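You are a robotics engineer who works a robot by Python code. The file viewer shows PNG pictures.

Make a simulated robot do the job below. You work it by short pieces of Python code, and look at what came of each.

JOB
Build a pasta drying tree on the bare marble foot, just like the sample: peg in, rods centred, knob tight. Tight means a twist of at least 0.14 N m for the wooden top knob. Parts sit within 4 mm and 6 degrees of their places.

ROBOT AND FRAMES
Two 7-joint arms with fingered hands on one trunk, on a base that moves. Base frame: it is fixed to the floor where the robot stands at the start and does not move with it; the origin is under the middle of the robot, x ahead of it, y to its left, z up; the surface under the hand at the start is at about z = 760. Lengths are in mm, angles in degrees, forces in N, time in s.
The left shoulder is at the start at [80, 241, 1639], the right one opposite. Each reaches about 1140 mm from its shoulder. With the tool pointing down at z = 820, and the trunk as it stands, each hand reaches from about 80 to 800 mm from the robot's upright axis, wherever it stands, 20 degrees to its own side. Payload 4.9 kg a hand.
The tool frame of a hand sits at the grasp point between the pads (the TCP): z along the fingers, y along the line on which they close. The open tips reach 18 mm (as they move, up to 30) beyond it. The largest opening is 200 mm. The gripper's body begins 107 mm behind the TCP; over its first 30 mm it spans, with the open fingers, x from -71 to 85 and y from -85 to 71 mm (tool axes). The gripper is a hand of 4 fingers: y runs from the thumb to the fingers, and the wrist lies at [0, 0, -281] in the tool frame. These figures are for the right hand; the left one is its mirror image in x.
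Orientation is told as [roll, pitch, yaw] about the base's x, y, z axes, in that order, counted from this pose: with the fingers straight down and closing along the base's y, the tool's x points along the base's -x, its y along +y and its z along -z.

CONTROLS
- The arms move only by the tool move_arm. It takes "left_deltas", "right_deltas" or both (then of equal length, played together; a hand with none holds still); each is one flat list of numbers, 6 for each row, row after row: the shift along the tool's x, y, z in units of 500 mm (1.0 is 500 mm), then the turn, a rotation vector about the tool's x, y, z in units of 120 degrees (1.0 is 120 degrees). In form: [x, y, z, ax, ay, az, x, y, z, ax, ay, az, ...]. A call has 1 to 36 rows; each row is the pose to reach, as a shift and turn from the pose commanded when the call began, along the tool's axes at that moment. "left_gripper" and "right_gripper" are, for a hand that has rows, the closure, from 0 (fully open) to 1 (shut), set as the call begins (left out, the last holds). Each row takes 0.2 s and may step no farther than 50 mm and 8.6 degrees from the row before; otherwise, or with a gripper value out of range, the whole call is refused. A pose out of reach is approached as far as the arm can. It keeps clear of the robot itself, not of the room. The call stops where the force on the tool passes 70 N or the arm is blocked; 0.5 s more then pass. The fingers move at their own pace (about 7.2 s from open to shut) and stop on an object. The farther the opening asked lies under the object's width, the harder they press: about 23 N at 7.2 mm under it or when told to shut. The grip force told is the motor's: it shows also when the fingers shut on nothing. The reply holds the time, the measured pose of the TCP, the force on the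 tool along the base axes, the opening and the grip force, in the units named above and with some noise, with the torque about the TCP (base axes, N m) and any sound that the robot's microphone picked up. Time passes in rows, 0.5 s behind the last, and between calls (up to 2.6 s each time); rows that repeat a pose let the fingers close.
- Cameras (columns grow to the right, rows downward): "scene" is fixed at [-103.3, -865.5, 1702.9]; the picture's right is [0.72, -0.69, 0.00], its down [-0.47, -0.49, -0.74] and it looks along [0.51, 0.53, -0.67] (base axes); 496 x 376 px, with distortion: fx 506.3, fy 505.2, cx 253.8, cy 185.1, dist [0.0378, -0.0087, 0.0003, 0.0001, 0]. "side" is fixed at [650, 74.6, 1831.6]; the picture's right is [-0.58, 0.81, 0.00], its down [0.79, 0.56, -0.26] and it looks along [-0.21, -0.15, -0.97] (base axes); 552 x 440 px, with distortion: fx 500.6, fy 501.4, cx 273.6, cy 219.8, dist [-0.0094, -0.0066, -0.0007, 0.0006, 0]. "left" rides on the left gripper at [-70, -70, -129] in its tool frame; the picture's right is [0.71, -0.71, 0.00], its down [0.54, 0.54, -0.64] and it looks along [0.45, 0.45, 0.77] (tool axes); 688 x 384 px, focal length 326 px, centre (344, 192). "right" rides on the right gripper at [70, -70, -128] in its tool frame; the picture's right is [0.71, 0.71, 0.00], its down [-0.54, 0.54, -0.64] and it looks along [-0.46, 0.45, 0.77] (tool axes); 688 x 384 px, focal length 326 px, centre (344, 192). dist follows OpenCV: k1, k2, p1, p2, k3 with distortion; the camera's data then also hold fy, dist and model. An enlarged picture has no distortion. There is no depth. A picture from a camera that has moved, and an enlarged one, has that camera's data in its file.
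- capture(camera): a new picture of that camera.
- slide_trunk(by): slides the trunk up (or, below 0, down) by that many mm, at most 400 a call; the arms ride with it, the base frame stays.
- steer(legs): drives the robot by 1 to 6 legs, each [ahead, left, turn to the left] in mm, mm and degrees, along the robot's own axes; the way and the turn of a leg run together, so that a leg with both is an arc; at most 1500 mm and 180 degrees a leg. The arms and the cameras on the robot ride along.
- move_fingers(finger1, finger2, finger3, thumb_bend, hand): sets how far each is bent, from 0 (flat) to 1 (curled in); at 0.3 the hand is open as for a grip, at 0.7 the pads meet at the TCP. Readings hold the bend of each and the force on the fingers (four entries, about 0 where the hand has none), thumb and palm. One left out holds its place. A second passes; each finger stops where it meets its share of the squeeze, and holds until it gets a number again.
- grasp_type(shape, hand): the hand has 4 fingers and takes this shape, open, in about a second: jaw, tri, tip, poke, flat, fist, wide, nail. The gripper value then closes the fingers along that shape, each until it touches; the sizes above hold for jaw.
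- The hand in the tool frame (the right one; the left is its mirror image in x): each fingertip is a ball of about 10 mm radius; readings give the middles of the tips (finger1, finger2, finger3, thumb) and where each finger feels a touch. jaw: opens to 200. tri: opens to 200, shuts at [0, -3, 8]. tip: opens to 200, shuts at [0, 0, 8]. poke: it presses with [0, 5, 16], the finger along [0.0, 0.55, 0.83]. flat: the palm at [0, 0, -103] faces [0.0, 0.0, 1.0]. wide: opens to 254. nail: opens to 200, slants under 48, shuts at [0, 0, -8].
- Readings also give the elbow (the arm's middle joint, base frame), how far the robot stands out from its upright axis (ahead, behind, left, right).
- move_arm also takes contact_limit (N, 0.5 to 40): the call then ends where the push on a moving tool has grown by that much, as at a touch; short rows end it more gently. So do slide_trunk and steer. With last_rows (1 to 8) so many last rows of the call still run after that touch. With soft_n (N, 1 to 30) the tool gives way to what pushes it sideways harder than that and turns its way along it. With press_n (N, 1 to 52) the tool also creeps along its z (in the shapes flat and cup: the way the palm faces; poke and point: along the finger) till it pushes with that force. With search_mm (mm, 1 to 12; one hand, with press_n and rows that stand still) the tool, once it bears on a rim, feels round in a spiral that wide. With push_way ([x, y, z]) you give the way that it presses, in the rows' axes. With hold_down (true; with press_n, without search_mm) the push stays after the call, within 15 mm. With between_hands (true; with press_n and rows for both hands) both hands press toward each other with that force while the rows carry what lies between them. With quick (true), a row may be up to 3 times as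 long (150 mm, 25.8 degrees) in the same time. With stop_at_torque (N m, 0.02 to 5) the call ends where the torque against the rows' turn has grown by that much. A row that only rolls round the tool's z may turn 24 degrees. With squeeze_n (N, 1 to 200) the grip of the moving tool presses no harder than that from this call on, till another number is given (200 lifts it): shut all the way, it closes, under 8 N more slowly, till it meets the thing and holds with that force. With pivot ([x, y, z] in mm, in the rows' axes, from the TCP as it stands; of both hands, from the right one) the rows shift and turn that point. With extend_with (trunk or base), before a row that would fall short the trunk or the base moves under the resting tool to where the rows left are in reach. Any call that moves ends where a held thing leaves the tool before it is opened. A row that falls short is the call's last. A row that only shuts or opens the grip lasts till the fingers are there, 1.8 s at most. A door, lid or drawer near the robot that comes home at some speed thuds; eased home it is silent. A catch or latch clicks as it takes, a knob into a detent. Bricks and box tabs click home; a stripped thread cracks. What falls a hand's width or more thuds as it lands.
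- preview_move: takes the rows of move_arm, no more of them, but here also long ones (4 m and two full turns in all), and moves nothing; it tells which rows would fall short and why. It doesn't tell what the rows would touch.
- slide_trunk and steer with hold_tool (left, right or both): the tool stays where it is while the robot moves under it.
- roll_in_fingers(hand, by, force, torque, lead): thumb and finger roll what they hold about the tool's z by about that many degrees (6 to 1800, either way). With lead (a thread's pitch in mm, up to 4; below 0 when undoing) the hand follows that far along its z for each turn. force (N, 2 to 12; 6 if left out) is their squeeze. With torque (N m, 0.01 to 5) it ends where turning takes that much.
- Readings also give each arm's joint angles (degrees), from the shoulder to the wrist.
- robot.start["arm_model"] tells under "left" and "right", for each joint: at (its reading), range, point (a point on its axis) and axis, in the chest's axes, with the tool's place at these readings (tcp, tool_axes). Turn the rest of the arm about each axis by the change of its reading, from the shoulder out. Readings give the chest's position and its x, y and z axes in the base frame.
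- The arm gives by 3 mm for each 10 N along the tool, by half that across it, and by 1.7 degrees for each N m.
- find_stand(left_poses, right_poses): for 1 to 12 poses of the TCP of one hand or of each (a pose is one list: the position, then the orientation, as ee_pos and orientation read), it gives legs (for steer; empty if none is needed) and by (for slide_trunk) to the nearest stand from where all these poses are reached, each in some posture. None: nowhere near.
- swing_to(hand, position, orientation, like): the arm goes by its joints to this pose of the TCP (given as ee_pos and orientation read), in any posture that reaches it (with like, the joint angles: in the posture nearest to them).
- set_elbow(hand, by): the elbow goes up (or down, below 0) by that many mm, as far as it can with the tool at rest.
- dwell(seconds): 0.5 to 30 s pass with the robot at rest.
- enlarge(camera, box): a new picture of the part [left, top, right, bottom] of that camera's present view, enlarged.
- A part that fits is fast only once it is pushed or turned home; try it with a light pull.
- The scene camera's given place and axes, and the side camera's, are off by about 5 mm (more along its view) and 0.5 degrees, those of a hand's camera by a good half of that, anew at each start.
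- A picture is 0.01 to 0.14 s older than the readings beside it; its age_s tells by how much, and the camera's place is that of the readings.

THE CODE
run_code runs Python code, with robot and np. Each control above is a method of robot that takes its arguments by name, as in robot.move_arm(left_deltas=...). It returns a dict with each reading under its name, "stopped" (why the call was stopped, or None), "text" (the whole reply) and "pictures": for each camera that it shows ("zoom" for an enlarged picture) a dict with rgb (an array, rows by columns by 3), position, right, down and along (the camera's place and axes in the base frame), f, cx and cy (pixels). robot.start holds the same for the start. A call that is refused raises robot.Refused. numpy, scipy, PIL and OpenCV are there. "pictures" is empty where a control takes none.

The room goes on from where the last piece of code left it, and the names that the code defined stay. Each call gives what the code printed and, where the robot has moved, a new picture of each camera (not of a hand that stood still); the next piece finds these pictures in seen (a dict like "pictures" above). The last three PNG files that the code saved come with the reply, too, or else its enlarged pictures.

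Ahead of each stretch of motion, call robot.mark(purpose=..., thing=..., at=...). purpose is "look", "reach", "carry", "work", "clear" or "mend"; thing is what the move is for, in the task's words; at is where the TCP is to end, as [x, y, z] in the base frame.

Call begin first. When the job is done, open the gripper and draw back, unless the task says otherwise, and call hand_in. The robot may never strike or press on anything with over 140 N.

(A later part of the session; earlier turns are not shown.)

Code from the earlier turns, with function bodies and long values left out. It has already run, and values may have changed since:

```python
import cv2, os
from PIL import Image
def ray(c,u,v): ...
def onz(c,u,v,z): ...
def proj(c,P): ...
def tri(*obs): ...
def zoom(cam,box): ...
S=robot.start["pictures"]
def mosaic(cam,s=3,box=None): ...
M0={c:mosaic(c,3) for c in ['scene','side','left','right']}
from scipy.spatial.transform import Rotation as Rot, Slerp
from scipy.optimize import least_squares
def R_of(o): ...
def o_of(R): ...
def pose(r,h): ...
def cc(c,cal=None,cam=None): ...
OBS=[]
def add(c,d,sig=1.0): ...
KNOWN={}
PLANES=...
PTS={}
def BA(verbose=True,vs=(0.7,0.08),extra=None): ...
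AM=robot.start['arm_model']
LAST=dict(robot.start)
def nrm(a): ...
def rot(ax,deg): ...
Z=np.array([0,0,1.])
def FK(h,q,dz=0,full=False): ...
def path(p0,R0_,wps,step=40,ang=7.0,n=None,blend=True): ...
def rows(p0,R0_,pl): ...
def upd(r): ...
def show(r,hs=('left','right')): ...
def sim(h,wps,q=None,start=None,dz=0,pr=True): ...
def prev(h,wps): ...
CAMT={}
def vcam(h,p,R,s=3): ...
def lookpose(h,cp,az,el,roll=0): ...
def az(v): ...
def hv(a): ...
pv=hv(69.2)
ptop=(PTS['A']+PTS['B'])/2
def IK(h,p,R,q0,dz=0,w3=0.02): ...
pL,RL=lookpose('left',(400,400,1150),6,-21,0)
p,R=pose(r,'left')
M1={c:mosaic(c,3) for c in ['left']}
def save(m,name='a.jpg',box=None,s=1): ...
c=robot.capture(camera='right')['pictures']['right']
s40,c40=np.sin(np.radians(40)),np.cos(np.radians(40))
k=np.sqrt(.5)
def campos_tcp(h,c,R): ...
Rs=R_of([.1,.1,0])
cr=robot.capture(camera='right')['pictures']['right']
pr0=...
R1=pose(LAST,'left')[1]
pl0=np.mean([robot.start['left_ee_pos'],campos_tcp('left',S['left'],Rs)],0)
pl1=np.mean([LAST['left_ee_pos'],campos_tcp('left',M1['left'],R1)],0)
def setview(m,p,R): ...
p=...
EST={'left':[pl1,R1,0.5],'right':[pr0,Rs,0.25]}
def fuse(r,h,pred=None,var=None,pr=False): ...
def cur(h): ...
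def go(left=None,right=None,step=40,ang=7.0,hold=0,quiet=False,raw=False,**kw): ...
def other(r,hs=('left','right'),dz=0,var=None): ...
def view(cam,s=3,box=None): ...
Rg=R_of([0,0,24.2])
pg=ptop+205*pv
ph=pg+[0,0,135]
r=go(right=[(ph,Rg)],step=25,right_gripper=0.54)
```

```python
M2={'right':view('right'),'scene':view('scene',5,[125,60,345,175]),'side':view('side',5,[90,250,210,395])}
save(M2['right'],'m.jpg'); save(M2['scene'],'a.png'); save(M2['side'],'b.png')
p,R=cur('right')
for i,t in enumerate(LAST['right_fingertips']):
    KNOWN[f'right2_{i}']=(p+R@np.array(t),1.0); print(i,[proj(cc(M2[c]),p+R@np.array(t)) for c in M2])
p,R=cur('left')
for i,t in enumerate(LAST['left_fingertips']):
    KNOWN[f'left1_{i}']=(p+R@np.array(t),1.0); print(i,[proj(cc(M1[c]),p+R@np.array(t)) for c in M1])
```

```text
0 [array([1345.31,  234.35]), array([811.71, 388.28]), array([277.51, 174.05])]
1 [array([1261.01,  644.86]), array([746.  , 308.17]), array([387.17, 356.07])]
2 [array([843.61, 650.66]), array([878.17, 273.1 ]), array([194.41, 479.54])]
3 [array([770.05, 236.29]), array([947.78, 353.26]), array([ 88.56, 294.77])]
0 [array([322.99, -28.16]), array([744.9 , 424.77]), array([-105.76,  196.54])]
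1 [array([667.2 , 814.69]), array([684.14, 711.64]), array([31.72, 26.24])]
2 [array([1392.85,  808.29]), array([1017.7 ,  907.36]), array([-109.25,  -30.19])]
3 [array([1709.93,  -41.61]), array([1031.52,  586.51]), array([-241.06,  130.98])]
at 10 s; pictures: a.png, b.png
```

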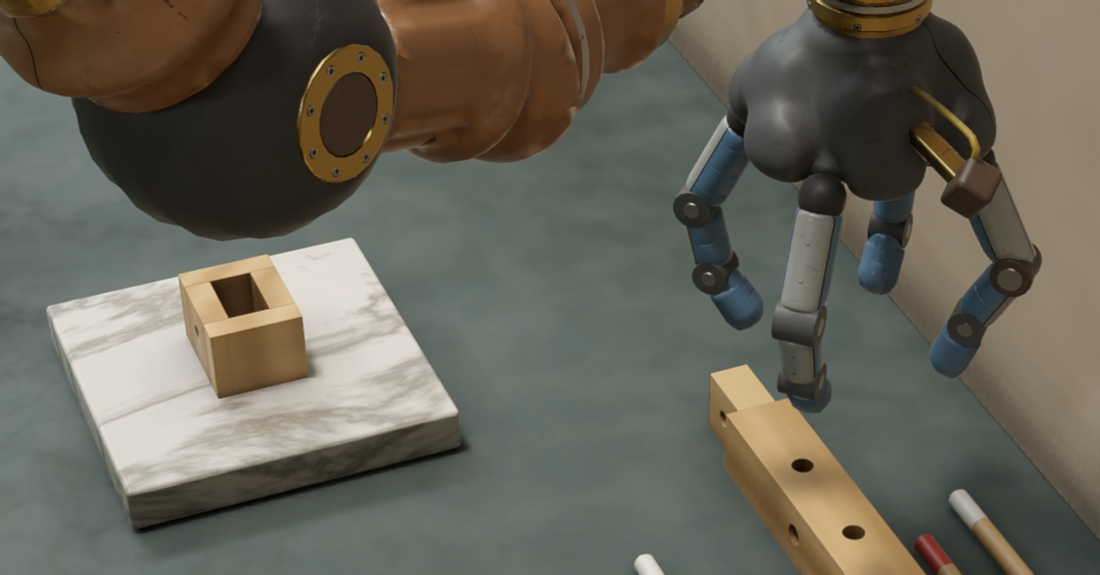

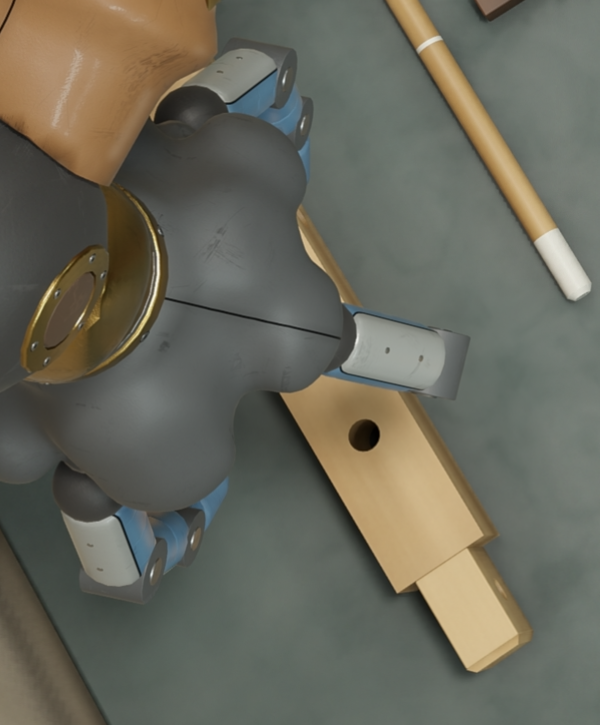

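View /workdir/runs/start0/m.jpg

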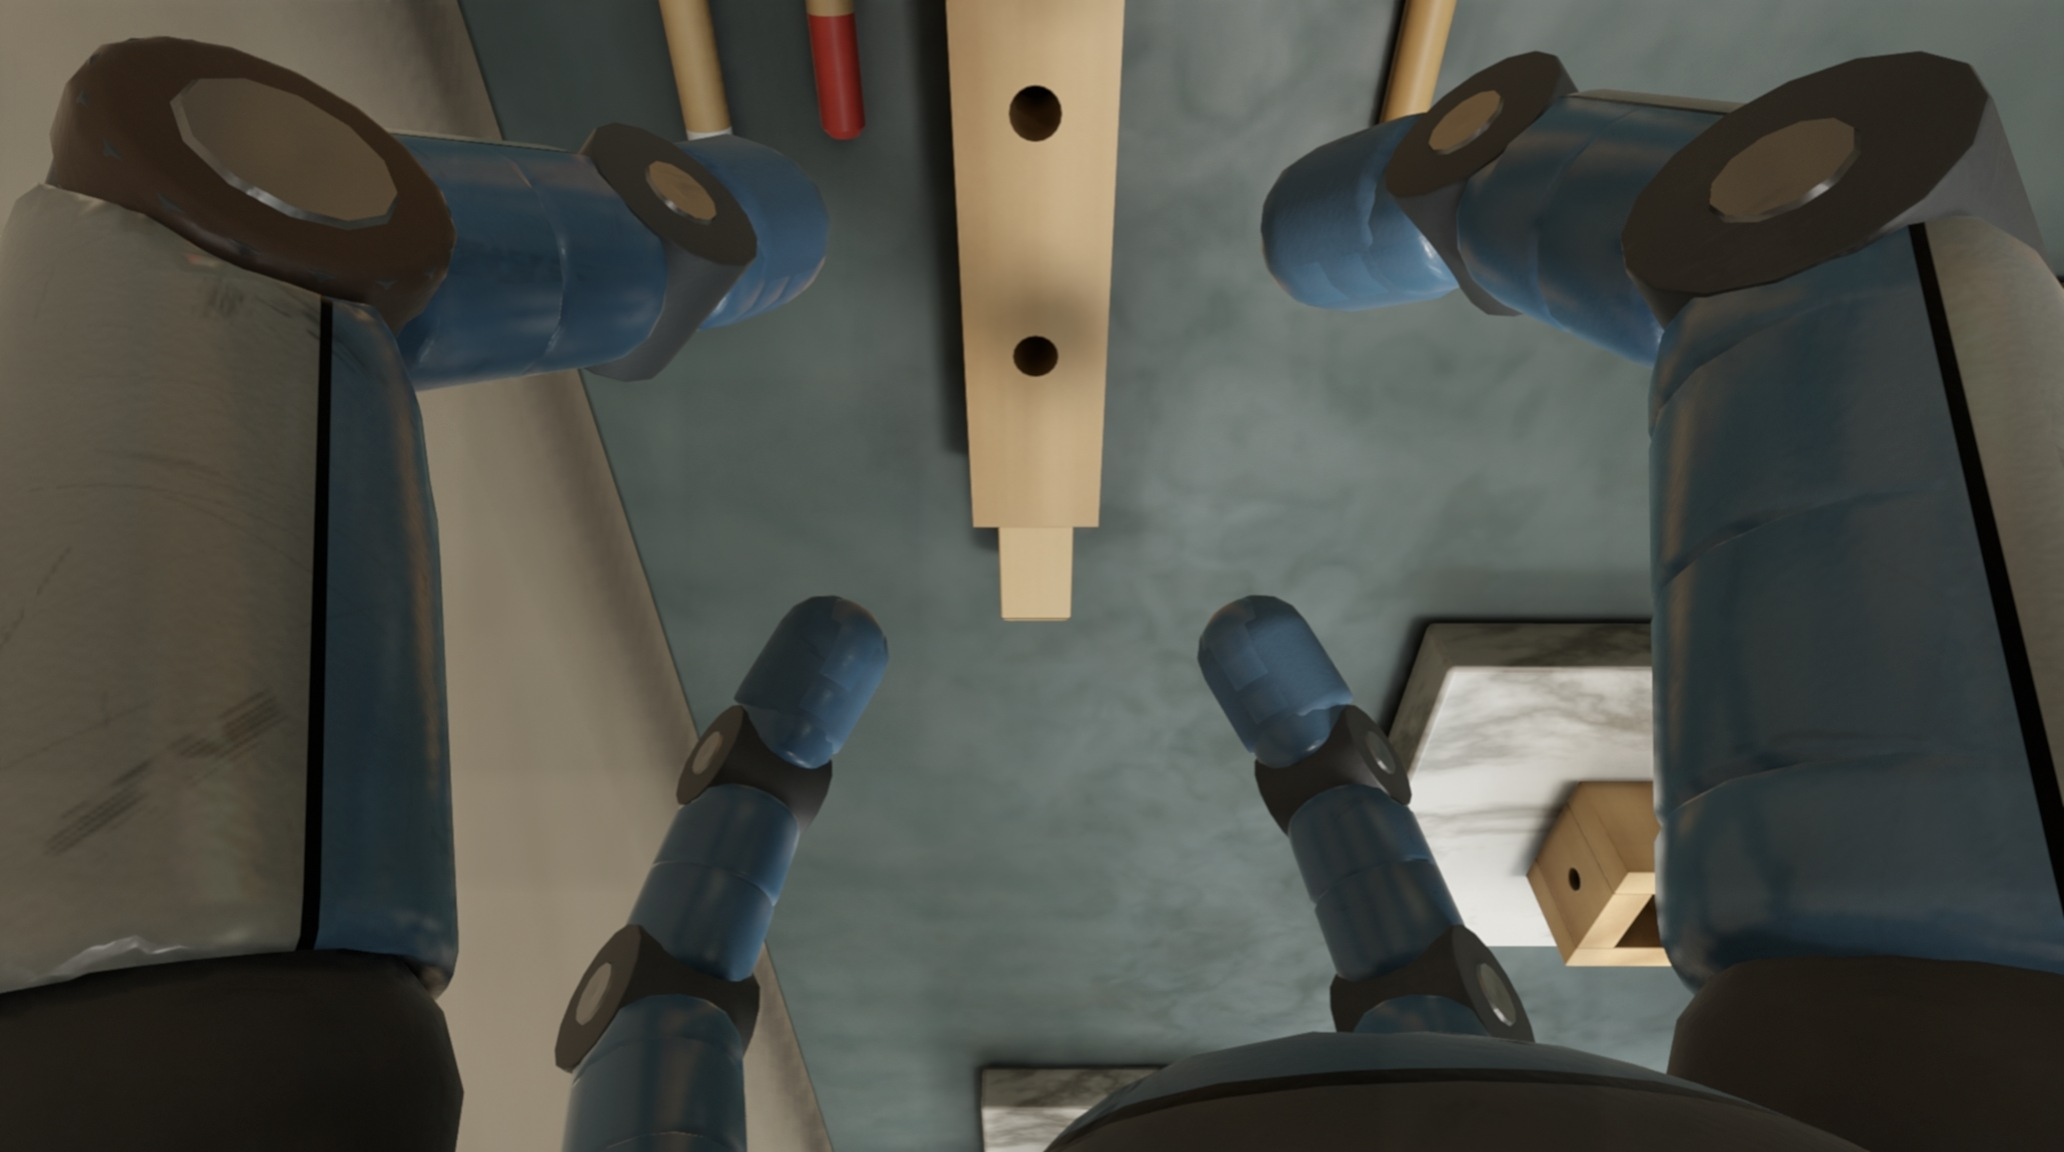

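```python
add(M2['right'],dict(h3=(1035,113),h4=(1035.5,356),C=(1098.5,526),D=(973,526),R2d=(831,14),W2d=(708,135),Spm=(1627,873),Spp=(1566,965),Ipm=(1658,896),Ipp=(1615,947),Bpm=(1577,782),Bpp=(1528,875),Hp=(1574,879),Tl=(1002,618),Tr=(1070,618)),1.5)
add(M2['right'],dict(right2_2=(834,650),right2_1=(1252,650),right2_0=(1337,234),right2_3=(752,224)),5)
add(M2['scene'],dict(h3=(853,532),h4=(802,465),C=(725.5,415),Tl=(747,365),Tr=(710,374),Smp=(179,274),Spp=(269,255),Spm=(302,316),Smm=(210,337),Imp=(210,281),Ipp=(250,272),Ipm=(269,308),Imm=(228,317),Bmm=(218,398),Bpm=(308,376),Hm=(197,332),Th=(722,416),s4=(793,534)),1.3)
add(M2['scene'],dict(right2_1=(743,310),right2_2=(877,275),right2_3=(949,358),right2_0=(811,393)),3)
add(M2['scene'],dict(Fmp=(48,307),Fpp=(352,238),Fpm=(458,412),Fmm=(127,496)),2.5)
add(M2['side'],dict(h4=(364,435),C=(485,538),D=(396,592),Tl=(466,668),Tr=(519,635)),1.5)
add(M1['side'],dict(Spm=(279,385),Smm=(353,336),Smp=(416,429),Spp=(345,478),Ipm=(316,391),Imm=(347,370),Imp=(383,423),Ipp=(351,445),G2b=(464,60),G2c=(502,111),K2a=(74,168)))
add(M1['side'],dict(Fpm=(137,363),Fmm=(377,202)),2)
add(M0['left'],dict(Smm=(916,390),Imm=(859,372),Imp=(765,411),G2b=(1305,544),G2c=(1220,573),Hp=(758,271),Bpm=(852,206),Bpp=(696,280),Bmm=(925,334)))
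add(M0['left'],dict(Fmm=(1139,416)),2)
add(M1['left'],dict(Fpp=(573,35)),3)
add(M1['left'],dict(xFmm=(1017,181),xFpm=(885,379),xFmp=(1324,294)),2)
add(M1['left'],dict(xBmm=(1061,302),xSmm=(1063,367),xSpm=(1021,411),xSmp=(1166,393),xBpm=(1020,351),xk=(1005,474),xr=(952,574),xw=(890,688),xk2=(1158,505),xr2=(1199,606)),1.5)
add(M1['scene'],{k:(np.array(v)-.5)/2 for k,v in dict(xFmm=(360,627),xFpm=(789,537),xFmp=(239,424),xBmm=(473,521),xSmm=(466,431),xSpm=(582,410),xSmp=(418,367),xBpm=(589,498),xk=(532,317),xr=(544,204),xw=(558,79),xk2=(352,215),xr2=(267,81)).items()},1.5)
OBS[:]=[o for o in OBS if not(o[1]=='C' and o[0] is M0['side'])]
PLANES['F']=['Fpp','Fmp','Fpm','Fmm']; PLANES['B']=['Bpp','Bpm','Bmm','xBmm','xBpm']; PLANES['S']+=['xSmm','xSpm','xSmp']
BA(vs=(0.5,0.06))
for n in ['h1','h2','h3','h4','A','B','C','D','Tl','Tr','Ipp','Ipm','Imm','Imp','Hp','peg','R2d']: print(n,PTS[n])
```

```text
side rms 0.81 [('G1a', [0.5, -3.8]), ('Ipp', [0.7, 2.7])]
scene rms 0.85 [('R2b', [2.5, 1.7]), ('R2c', [2.3, 1.4])]
right rms 0.82 [('Spm', [-3.1, -0.3])]
left rms 0.53 []
right rms 0.67 []
scene rms 0.43 []
side rms 0.34 []
side rms 0.82 [('Spm', [3.4, -0.1])]
left rms 0.24 []
scene rms 0.26 []
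scene [-1.6   1.38  6.6   0.05  0.62  0.31] [1.92 1.57 1.91 0.07 0.08 0.07]
side [-0.43 -0.86 -3.83  0.12  0.26 -0.01] [1.9  2.12 1.26 0.12 0.1  0.08]
left [ 0.61 -4.26  7.24 -0.12 -0.08  0.5 ] [1.05 1.1  0.84 0.13 0.13 0.11]
right [-2.07  3.98 10.46 -0.07 -0.04  0.18] [0.73 0.75 0.85 0.11 0.1  0.09]
[[-0.39 -0.1  -0.16  0.05 -0.08  0.  ]
 [ 0.24 -0.05  0.16 -0.01  0.03  0.02]
 [ 0.33  0.19  0.26 -0.06  0.08  0.01]
 [-0.22 -0.05 -0.07  0.01 -0.03 -0.01]]
rod 767.98
post 799.84
tab 757.96
S 836.41
F 789.71
B 792.19
h1 [ 678.83 -304.05  799.96]
h2 [ 701.98 -244.23  799.86]
h3 [ 724.58 -184.18  799.93]
h4 [ 747.42 -124.69  800.05]
A [ 678.14 -360.03  799.7 ]
B [ 641.26 -345.73  799.58]
C [750.45 -61.07 799.64]
D [787.33 -76.3  799.97]
Tl [793.72 -36.15 800.36]
Tr [771.97 -26.89 799.72]
Ipp [611.51 200.22 836.4 ]
Ipm [596.63 163.73 836.54]
Imm [573.88 172.95 836.47]
Imp [588.4  209.61 836.45]
Hp [618.63 177.28 815.71]
peg [ 423.58 -107.67  841.29]
R2d [ 767.38 -216.72  768.14]
at 10 s; pictures: none, as the robot has not moved
```

```python
r=other(robot.slide_trunk(by=-90),['right'],dz=-90)
pg=PTS['h3']+24*pv; pg[2]=794.5
r=go(right=[(pg,Rg)],step=12,right_gripper=0.565,contact_limit=6)
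print(r['chest position'])
```

```text
right est [ 732.23 -162.82  838.46] ee-pred [-0.19  0.62 -0.13] cam-pred [ 0.45 -1.41 -0.13]
t 11.4 stopped: None {}
  right p [732.0, -162.1, 838.4] o [-0.2, 0.3, 24.0] F [-1.2, -0.6, -0.1] T [0.01, -0.01, 0.01] w 91.0 gf 0.1 ff [0.0, 0.0, 0.1, 0.0, 0.1, 0.0] q [-2.2, 27.5, -8.0, 61.5, 3.6, -88.9, -104.9]
    right est [ 733.16 -161.74  794.28] ee-pred [-0.3   0.44 -0.6 ] cam-pred [ 0.83 -0.65 -0.46]
t 13.8 stopped: None {"right joints allow a turn about the tool's z of": [300.0, -70.0]}
  right p [732.8, -161.3, 793.9] o [0.1, -0.1, 24.1] F [0.4, 0.6, -0.1] T [0.0, -0.01, -0.02] w 88.4 gf 0.1 ff [0.0, 0.1, 0.1, 0.0, 0.0, 0.0] q [-2.6, 28.8, -8.1, 53.3, 4.1, -81.6, -105.0]
[5.4, 0.1, 1549.3]
at 14 s; pictures: scene, right, left, side
```

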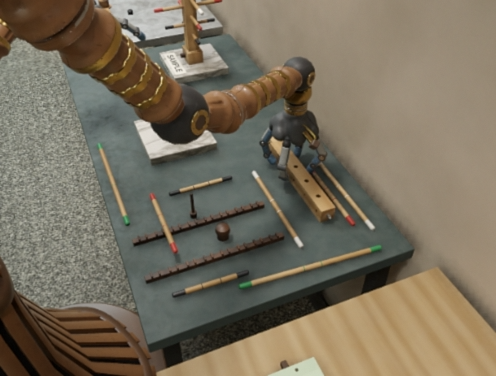

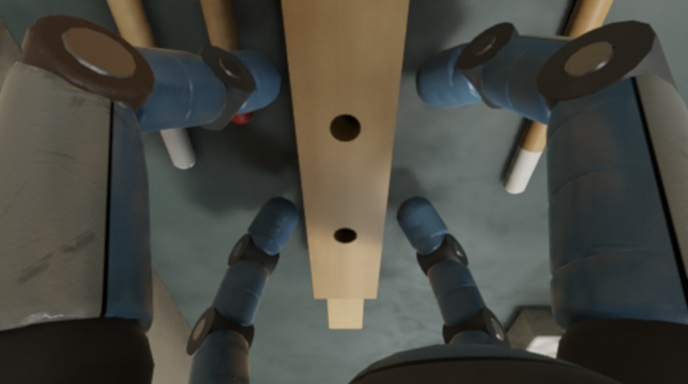

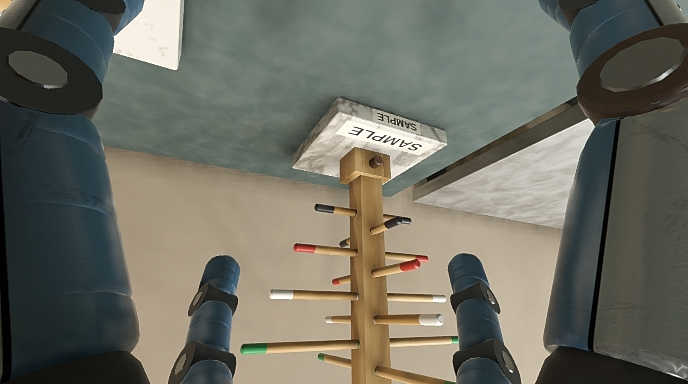

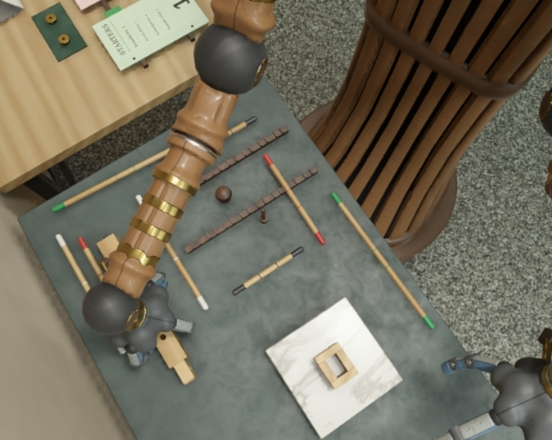

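```python
M3={'right':view('right')}
def blob(m,uv,rad,dark=True,thr=None):
    u,v=int(round(uv[0])),int(round(uv[1])); a=m['rgb'][max(v-rad,0):v+rad+1,max(u-rad,0):u+rad+1].astype(float).mean(2)
    b=np.median(np.r_[a[0],a[-1],a[:,0],a[:,-1]]); t=thr or 0.72*b
    n,lab,stt,cen=cv2.connectedComponentsWithStats((a<t).astype(np.uint8))
    i=1+np.argmin([np.linalg.norm(cen[j]-rad)+(1000 if stt[j,4]<20 else 0) for j in range(1,n)])
    return cen[i]+[max(u-rad,0),max(v-rad,0)],stt[i,2:4]
for n in('h3','h4'):
    uv=proj(cc(M3['right']),PTS[n]); print(n,uv,blob(M3['right'],uv,70))
pg2=pg+1.0*hv(-20.8)
r=go(right=[(pg2,Rg)],hold=5,right_gripper=1.0)
print(r['right_fingertips'],r['right_bend']); print([k for k in r if 'touch' in k],[r[k] for k in r if 'touch' in k])
M4={'right':view('right')}
save(np.hstack([M3['right']['rgb'][:,650:1450],M4['right']['rgb'][:,650:1450]]),'a.png')
```

```text
h3 [1047.66  385.34] (array([1035.47,  383.33]), array([96, 86], dtype=int32))
h4 [1044.34  707.91] (array([1035.55,  706.11]), array([72, 49], dtype=int32))
    right est [ 734.   -161.73  794.54] ee-pred [ 0.26  1.1  -0.1 ] cam-pred [-0.71  1.31  0.47]
t 16.3 stopped: None {"right joints allow a turn about the tool's z of": [300.0, -70.0]}
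  right p [734.3, -161.0, 794.4] o [0.2, -0.1, 24.6] F [0.7, 0.2, 0.5] T [0.12, -0.02, -0.04] w 58.0 gf 23.0 ff [20.9, 18.1, 19.1, 0.1, 20.2, 0.0] q [-2.5, 29.0, -8.2, 53.2, 4.2, -81.6, -105.5]
[[32.2, 8.3, 5.9], [6.3, 31.5, 3.9], [-31.2, -7.2, 5.0], [0.7, -35.0, 5.5]] [0.62, 0.63, 0.63, 0.59]
['right_touch'] [[[28.3, 3.9, 4.5], [2.4, 26.7, 3.2], [-27.3, -1.9, 5.4], [3.9, -30.7, 5.9]]]
at 16 s; pictures: scene, right, side, a.png
```

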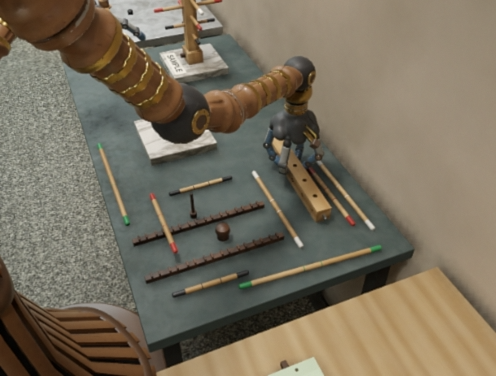

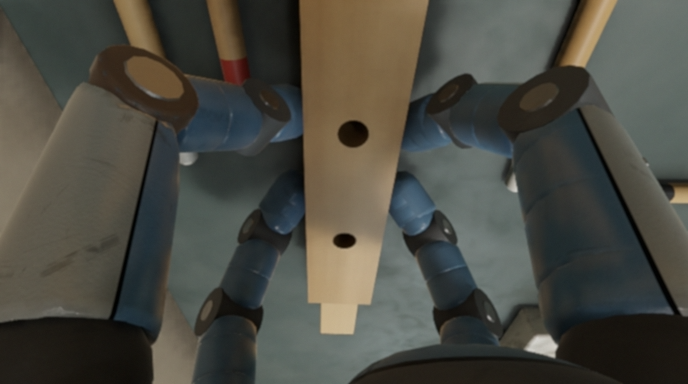

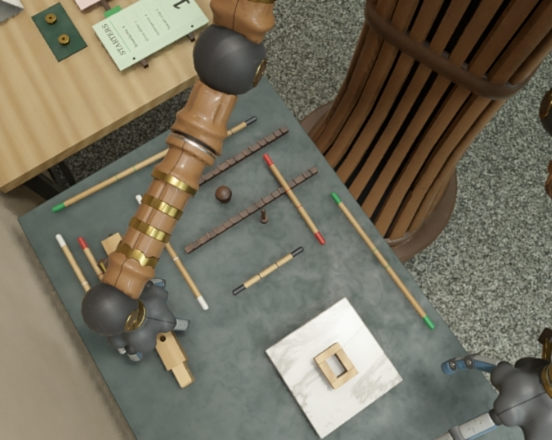

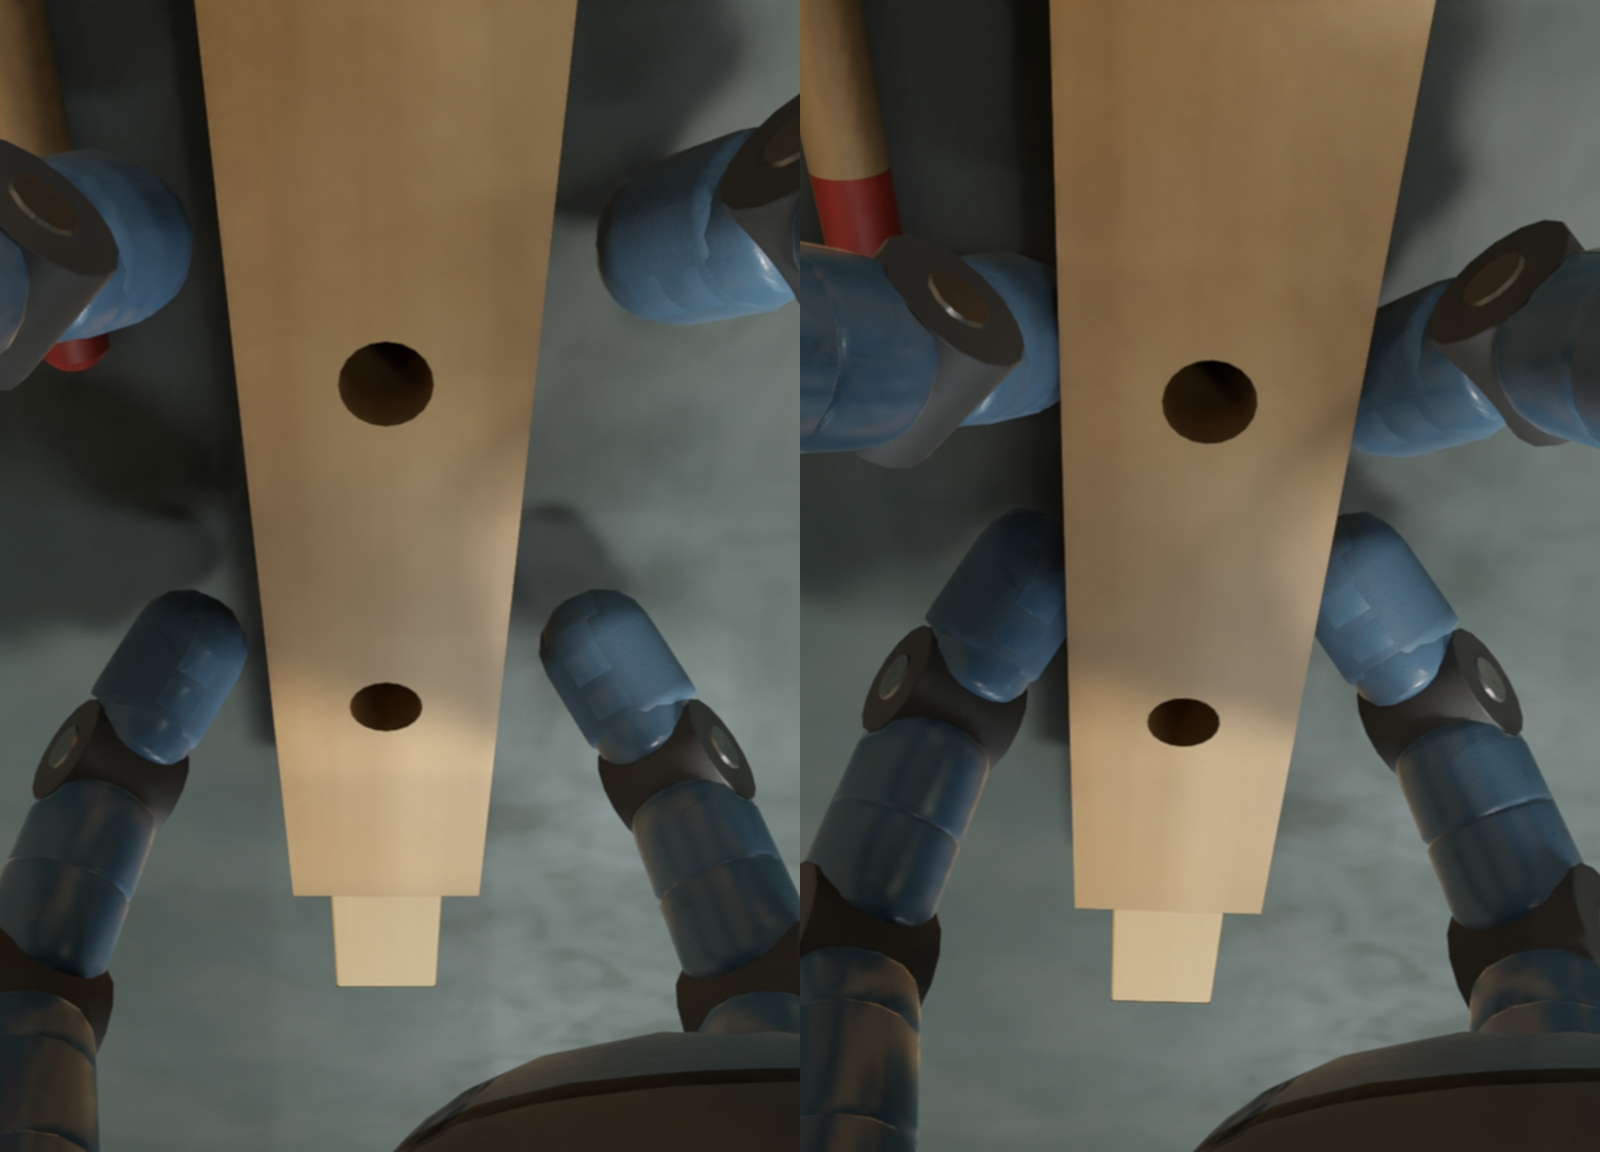

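```python
add(M3['right'],dict(h3=(1035.5,384.5),h4=(1035.5,706.7),C=(1129.5,895),D=(943,895),Tl=(987,985),Tr=(1086,985)),1.5)
BA(vs=(0.5,0.06))
sh=(PTS['C']+PTS['D'])/2; pv=nrm(PTS['h4']-PTS['h1']); pu=np.cross(pv,Z)
for n in['h1','h2','h3','h4','A','B','C','D','Tl','Tr']: print(n,np.round([(PTS[n]-sh)@pu,-(PTS[n]-sh)@pv],1))
def onplane(c,uv,P,n):
    o,d=ray(c,*uv); return o+d*((P-o)@n)/(d@n)
for m,uv in[(M2['scene'],(793,534)),(M0['scene'],(949,632)),(M0['scene'],(914,585))]:
    X=onplane(cc(m),uv,sh-20*pu,pu); print('side hole',-(X-sh)@pv,X[2])
X=onplane(cc(M2['scene']),(722,416),sh-12*pu,pu); print('tenon hole',-(X-sh)@pv,X[2])
def fitpose(model,obs,p0,R0_,prior=None):
    def f(x):
        R=Rot.from_rotvec(x[3:]).as_matrix()@R0_; res=[(proj(c,p0+x[:3]+R@np.array(model[n],float))-uv)/s for c,n,uv,s in obs]
        if prior: res.append(x/np.array([prior[0]]*3+[np.radians(prior[1])]*3))
        return np.concatenate(res)
    s=least_squares(f,np.zeros(6)); sd=np.sqrt(np.diag(np.linalg.inv(s.jac.T@s.jac)))
    print('fit rms',np.sqrt((s.fun**2).mean()).round(2),'sd',sd[:3],np.degrees(sd[3:]))
    return p0+s.x[:3],Rot.from_rotvec(s.x[3:]).as_matrix()@R0_
PM=dict(h4=(0,-20,60),h3=(0,-20,124),h2=(0,-20,188),h1=(0,-20,252),C=(-20,-20,0),D=(20,-20,0),Tl=(12,-19.5,-40),Tr=(-12,-19.5,-40),A=(20,-20,304),B=(-20,-20,304))
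c=cc(M4['right'])
pp,Rp=fitpose(PM,[(c,n,np.array(uv)+[-150,0],1.5) for n,uv in dict(h3=(1209.5,402.5),h4=(1183.5,722.5),C=(1261,913),D=(1075,907.5),Tl=(1112,999),Tr=(1211,1002)).items()],sh-20*Z,np.array([pu,-Z,-pv]).T)
p,R=cur('right'); INH=(R.T@(pp-p),R.T@Rp); print(pp,Rp,INH)
```

```text
side rms 0.81 [('G1a', [0.6, -3.8]), ('Ipp', [0.7, 2.7])]
scene rms 0.85 [('R2b', [2.5, 1.7]), ('R2c', [2.3, 1.4])]
right rms 0.83 [('Spm', [-3.1, -0.3])]
left rms 0.54 []
right rms 0.69 []
scene rms 0.42 []
side rms 0.39 []
side rms 0.81 [('Spm', [3.4, -0.1])]
left rms 0.22 []
scene rms 0.26 []
right rms 0.24 []
scene [-1.96  1.2   6.61  0.04  0.64  0.3 ] [1.91 1.55 1.83 0.07 0.08 0.07]
side [-0.32 -0.81 -3.88  0.12  0.26  0.  ] [1.89 2.11 1.23 0.12 0.1  0.08]
left [ 0.53 -4.43  7.24 -0.13 -0.08  0.51] [1.05 1.09 0.84 0.13 0.13 0.11]
right [-1.39  4.   10.37 -0.08 -0.09  0.17] [0.64 0.63 0.8  0.1  0.1  0.09]
[[-0.65 -0.14 -0.18  0.06 -0.09  0.01]
 [ 0.22 -0.06  0.13 -0.01  0.02  0.02]
 [-0.07  0.15  0.28 -0.06  0.05 -0.  ]
 [-0.21 -0.04 -0.05  0.01 -0.03 -0.01]
 [ 0.7   0.08  0.01 -0.01  0.02  0.01]]
rod 767.9
post 799.84
tab 757.9
S 836.18
F 789.52
B 791.96
h1 [  0.1 252. ]
h2 [  0.3 187.9]
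h3 [  0.1 123.7]
h4 [ 0.1 60. ]
A [ 19.5 304.5]
B [-20.1 304.4]
C [-20.   -0.5]
D [20.   0.5]
Tl [ 11.8 -39.4]
Tr [-12.  -40.2]
side hole 91.37039315211369 780.6331958582048
side hole 281.8550849637206 782.7528012911828
side hole 218.10388186313762 782.145566644687
tenon hole -21.340890795157975 781.6013811147426
fit rms 0.19 sd [0.46 1.   0.64] [0.44 0.61 0.11]
[774.17 -67.43 782.44] [[ 0.92  0.   -0.4 ]
 [-0.4   0.01 -0.92]
 [-0.   -1.   -0.01]] (array([-75.76,  68.97,  12.48]), array([[-0.67, -0.01,  0.75],
       [-0.75,  0.01, -0.67],
       [ 0.  ,  1.  ,  0.01]]))
at 16 s; pictures: none, as the robot has not moved
```

```python
SOCK=np.mean([PTS[n] for n in['Ipp','Ipm','Imm','Imp','Spp','Spm','Smm','Smp']],0)
print(SOCK,[az(PTS[a]-PTS[b]).round(2) for a,b in[('Fpp','Fpm'),('Fmp','Fmm'),('Fpp','Fmp'),('Fpm','Fmm'),('Spp','Spm'),('Smp','Smm')]])
V=hv(68.8);U=hv(-21.2); RW=np.array([U,V,Z]).T
def tool_for(po,Ro,inh): R=Ro@inh[1].T; return po-R@inh[0],R
pf,Rf=tool_for(SOCK+[0,0,62],RW,INH); print(pf,o_of(Rf))
p0,R0r=cur('right')
p1=p0+[-25,5,110]
q1=sim('right',[(p1,R0r)])
q2,e=IK('right',pf+[0,0,40],Rf,np.array([0,10,-25,75,105,-55,30.])); print(q2,e)
wps=[(p0+[0,0,35],R0r),(p1,R0r)]
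for s in np.linspace(0,1,7)[1:]:
    wps.append(FK('right',q1+(q2-q1)*s))
wps.append((pf,Rf))
for p,R in wps:
    o=p+R@INH[0]; a=(R@INH[1])[:,2]; print(p.round(),'tenon',(o-42*a).round(),'stud',(o+320*a).round(),'u',((o-42*a)@U).round(),((o+320*a)@U).round())
print(len(path(p0,R0r,wps,40,7.5))); prev('right',wps)
pL2,RL2=lookpose('left',(385,415,1020),-48,-19,0); print(pL2); sim('left',[(pL2,RL2)]); prev('left',[(pL2,RL2)])
```

```text
[592.85 186.59 836.2 ] [np.float64(68.9), np.float64(68.87), np.float64(-21.33), np.float64(-21.28), np.float64(69.13), np.float64(68.95)]
Traceback (most recent call last):
  File "code19", line 6, in <module>
    pf,Rf=tool_for(SOCK+[0,0,62],RW,INH); print(pf,o_of(Rf))
                                                   ~~~~^^^^
  File "code7", line 6, in o_of
    def o_of(R): return Rot.from_matrix(R@R0).as_euler('xyz',degrees=True)
                        ~~~~~~~~~~~~~~~^^^^^^
ValueError: Non-positive determinant (left-handed or null coordinate frame) in rotation matrix 0: [[ 0.62 -0.69 -0.36]
 [-0.24  0.28 -0.93]
 [-0.75 -0.67 -0.01]].
at 16 s; pictures: none, as the robot has not moved
```

```python
PM={k:(-v[0],v[1],v[2]) for k,v in PM.items()}; INH=(INH[0],INH[1]@np.diag([-1,1,1]))
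pf,Rf=tool_for(SOCK+[0,0,62],RW,INH); print(pf,o_of(Rf))
p0,R0r=cur('right')
p1=p0+[-25,5,110]
q1=sim('right',[(p1,R0r)])
q2,e=IK('right',pf+[0,0,40],Rf,np.array([0,10,-25,75,105,-55,30.])); print(q2,e)
wps=[(p0+[0,0,35],R0r),(p1,R0r)]
for s in np.linspace(0,1,7)[1:]:
    wps.append(FK('right',q1+(q2-q1)*s))
wps.append((pf,Rf))
for p,R in wps:
    o=p+R@INH[0]; a=(R@INH[1])[:,2]; print(p.round(),'tenon',(o-42*a).round(),'stud',(o+320*a).round(),'u',((o-42*a)@U).round(),((o+320*a)@U).round())
print(len(path(p0,R0r,wps,40,7.5))); prev('right',wps)
pL2,RL2=lookpose('left',(385,415,1020),-48,-19,0); print(pL2); sim('left',[(pL2,RL2)]); prev('left',[(pL2,RL2)])
```

```text
[ 587.07  174.31 1000.51] [-90.9   48.23 158.26]
  sim right [ 709. -157.  905.] q [  -2.   24.   -8.   75.    3.  -99. -105.] err 0.0 elbow [ 301. -226. 1159.]
[  2.08  -2.46 -21.63  89.23  92.62 -49.48  37.16] 0.039813157811658166
[ 734. -162.  830.] tenon [791. -29. 818.] stud [ 646. -361.  813.] u 748.0 733.0
[ 709. -157.  905.] tenon [766. -24. 893.] stud [ 621. -356.  888.] u 723.0 707.0
[691. -72. 883.] tenon [791.  30. 905.] stud [ 539. -215.  819.] u 727.0 580.0
[666.  10. 886.] tenon [799.  59. 916.] stud [467. -44. 814.] u 723.0 451.0
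[639.  80. 911.] tenon [784.  74. 911.] stud [425. 117. 889.] u 704.0 354.0
[615. 133. 951.] tenon [741.  93. 892.] stud [ 431.  224. 1026.] u 657.0 321.0
[597. 164. 997.] tenon [673. 132. 878.] stud [ 493.  245. 1171.] u 580.0 371.0
[ 587.  174. 1040.] tenon [593. 187. 896.] stud [ 593.  187. 1258.] u 485.0 485.0
[ 587.  174. 1001.] tenon [593. 187. 856.] stud [ 593.  187. 1218.] u 485.0 485.0
32
every row is in reach
right fingertips at the last pose, as now bent (base frame): [[614.0, 170.0, 1018.0], [614.0, 169.0, 983.0], [565.0, 189.0, 981.0], [565.0, 190.0, 1022.0]]
[486.07 302.75 960.27]
  sim left [486. 303. 960.] q [   3.  -13.   21.  121.   34.  -97. -109.] err 0.0 elbow [  17.  253. 1104.]
every row is in reach
left fingertips at the last pose, as now bent (base frame): [[386.0, 297.0, 913.0], [476.0, 198.0, 993.0], [591.0, 302.0, 993.0], [502.0, 401.0, 913.0]]
at 16 s; pictures: scene, side
```

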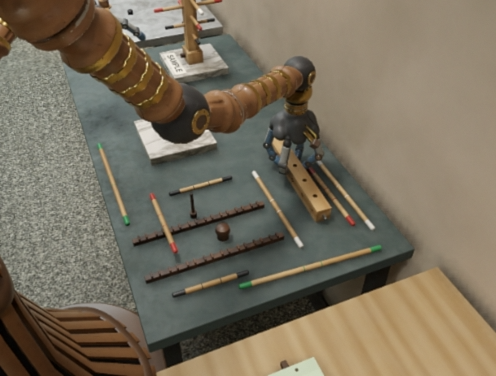

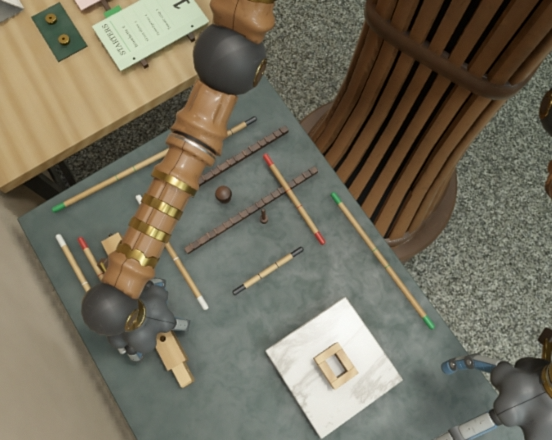

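```python
robot.mark(purpose='carry',thing='wooden post',at=(pf-[0,0,62]).round().tolist())
r=go(right=[(p0+[0,0,30],R0r),(p0+[-15,3,90],R0r)],step=18)
print(r['right_fingertips'])
M5={'right':view('right',3,[215,0,485,384])}
save(np.hstack([M4['right']['rgb'][:,645:1455],M5['right']['rgb']]),'a.png',s=0.7)
```

```text
right est [ 719.46 -158.2   884.5 ] ee-pred [ 1.8   2.03 -0.34] cam-pred [0.53 0.65 0.25]
t 19.1 stopped: None {"right joints allow a turn about the tool's z of": [310.0, -70.0]}
  right p [720.8, -156.7, 884.2] o [0.3, -0.1, 24.6] F [-0.5, 0.2, -3.2] T [0.11, -0.08, -0.02] w 58.0 gf 23.1 ff [26.4, 24.5, 25.8, 0.0, 25.0, 0.0] q [-1.6, 25.1, -8.6, 71.8, 4.0, -96.3, -104.7]
[[33.5, 6.5, 5.8], [6.9, 31.9, 4.5], [-30.6, -5.8, 4.7], [0.7, -35.0, 5.5]]
at 19 s; pictures: scene, right, side, a.png
```

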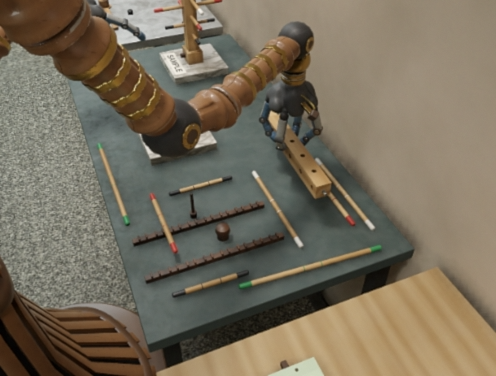

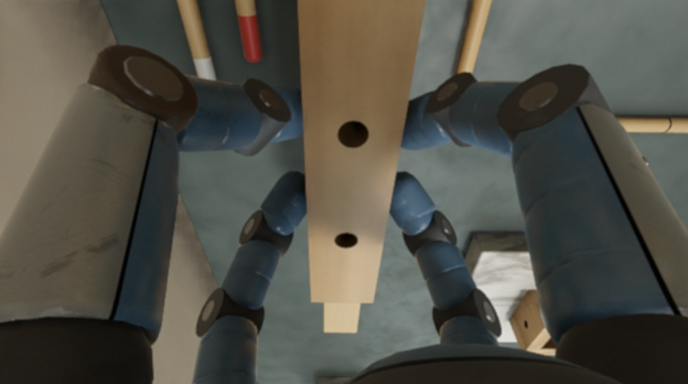

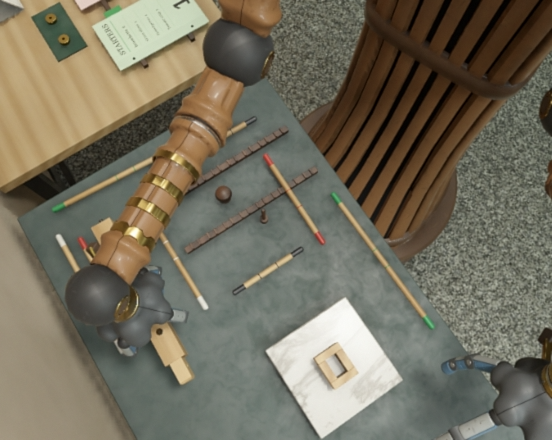

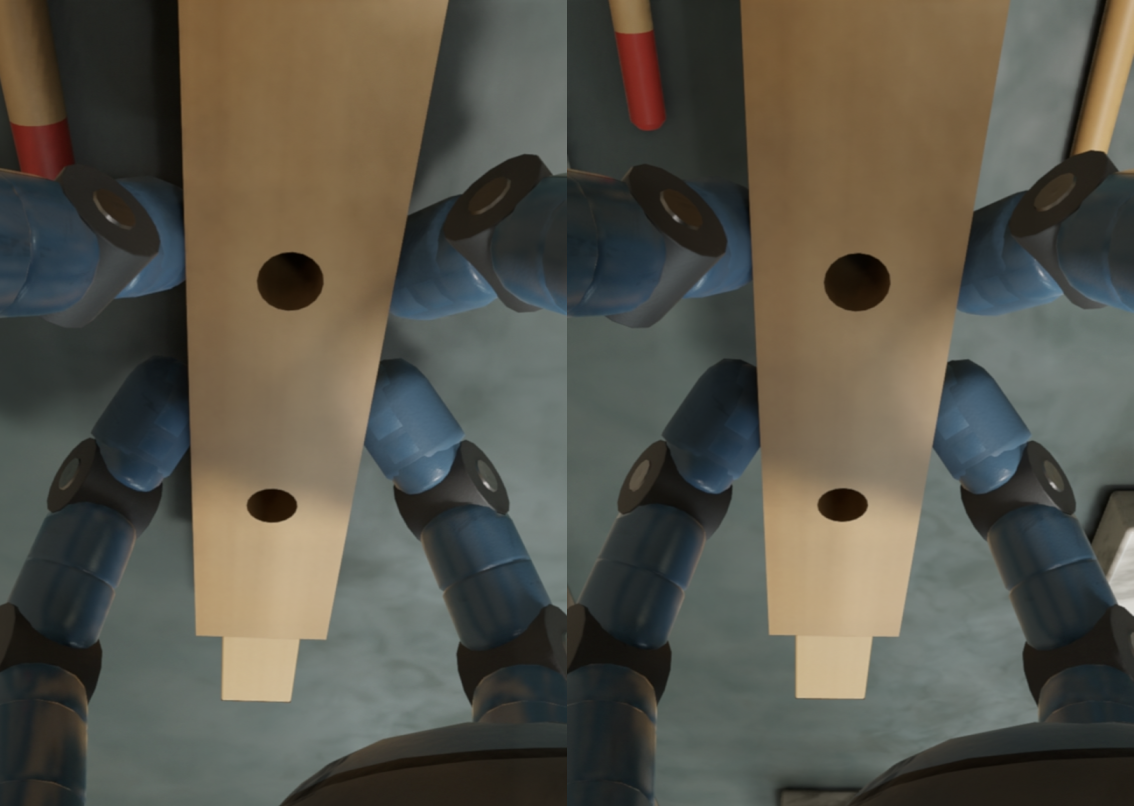

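```python
off=[(-5,-20,75),(-5,-45,105),(0,-65,100),(5,-65,70),(5,-35,30)]
w2=[(wps[2+i][0]+off[i],wps[2+i][1]) for i in range(5)]+[(pf+[0,0,8],Rf)]
for p,R in w2:
    o=p+R@INH[0]; a=(R@INH[1])[:,2]; print(p.round(),'tenon',(o-42*a).round(),'stud',(o+320*a).round())
r=go(right=w2,step=30,ang=7)
print(r['right_fingertips'],r['right_elbow'])
```

```text
[686. -92. 958.] tenon [786.  10. 980.] stud [ 534. -235.  894.]
[661. -35. 991.] tenon [ 794.   14. 1021.] stud [462. -89. 919.]
[ 639.   15. 1011.] tenon [ 784.    9. 1011.] stud [425.  52. 989.]
[ 620.   68. 1021.] tenon [746.  28. 962.] stud [ 436.  159. 1096.]
[ 602.  129. 1027.] tenon [678.  97. 908.] stud [ 498.  210. 1201.]
[ 587.  174. 1009.] tenon [593. 187. 864.] stud [ 593.  187. 1226.]
    right est [ 587.03  176.22 1007.73] ee-pred [-0.27  3.09 -0.91] cam-pred [ 0.26  2.31 -1.49]
t 25.8 stopped: None {"right joints allow a turn about the tool's z of": [140.0, -200.0]}
  right p [586.8, 177.4, 1007.6] o [-90.3, 48.6, 158.7] F [0.8, -0.1, -3.5] T [-0.04, -0.01, 0.01] w 58.6 gf 23.1 ff [27.4, 24.5, 25.6, 0.0, 26.5, 0.0] q [-25.6, -1.7, 4.5, 84.4, 97.2, -48.3, 31.2]
[[31.7, 7.3, 5.2], [4.5, 32.0, 4.9], [-31.8, -6.0, 5.3], [-0.4, -34.5, 6.0]] [103.1, -230.3, 1102.8]
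at 26 s; pictures: scene, right, side
```

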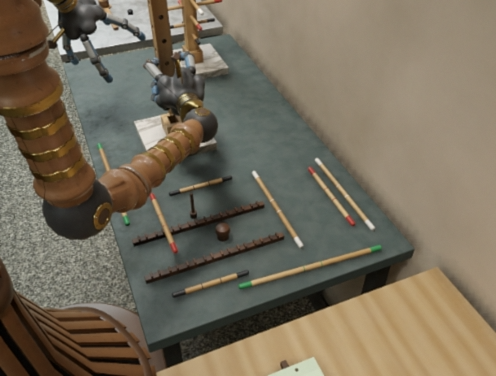

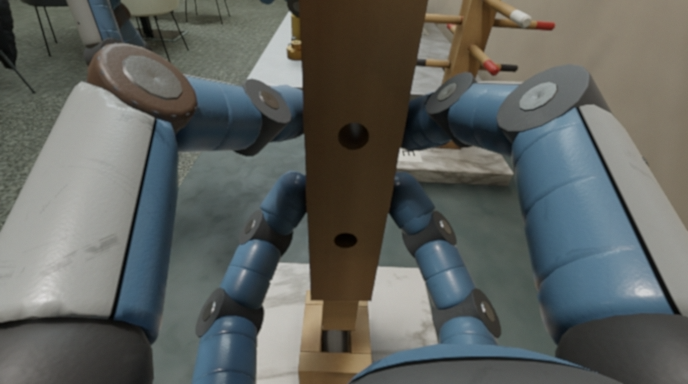

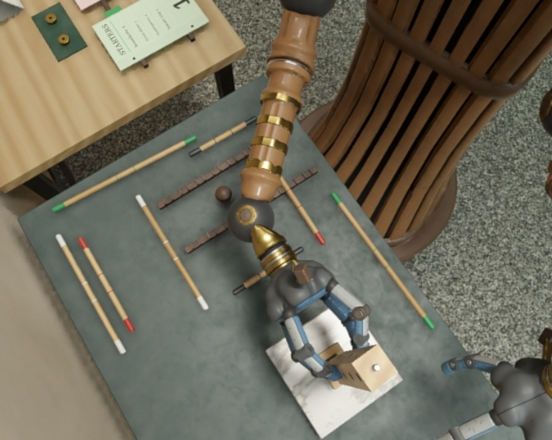

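```python
M6={'right':view('right',3,[215,0,485,384]),'side':view('side',6,[310,330,410,410]),'scene':view('scene',6,[120,0,220,160])}
save(M6['right'],'a.png');save(M6['side'],'b.png');save(M6['scene'],'c.png')
```

```text
at 26 s; pictures: a.png, b.png, c.png
```

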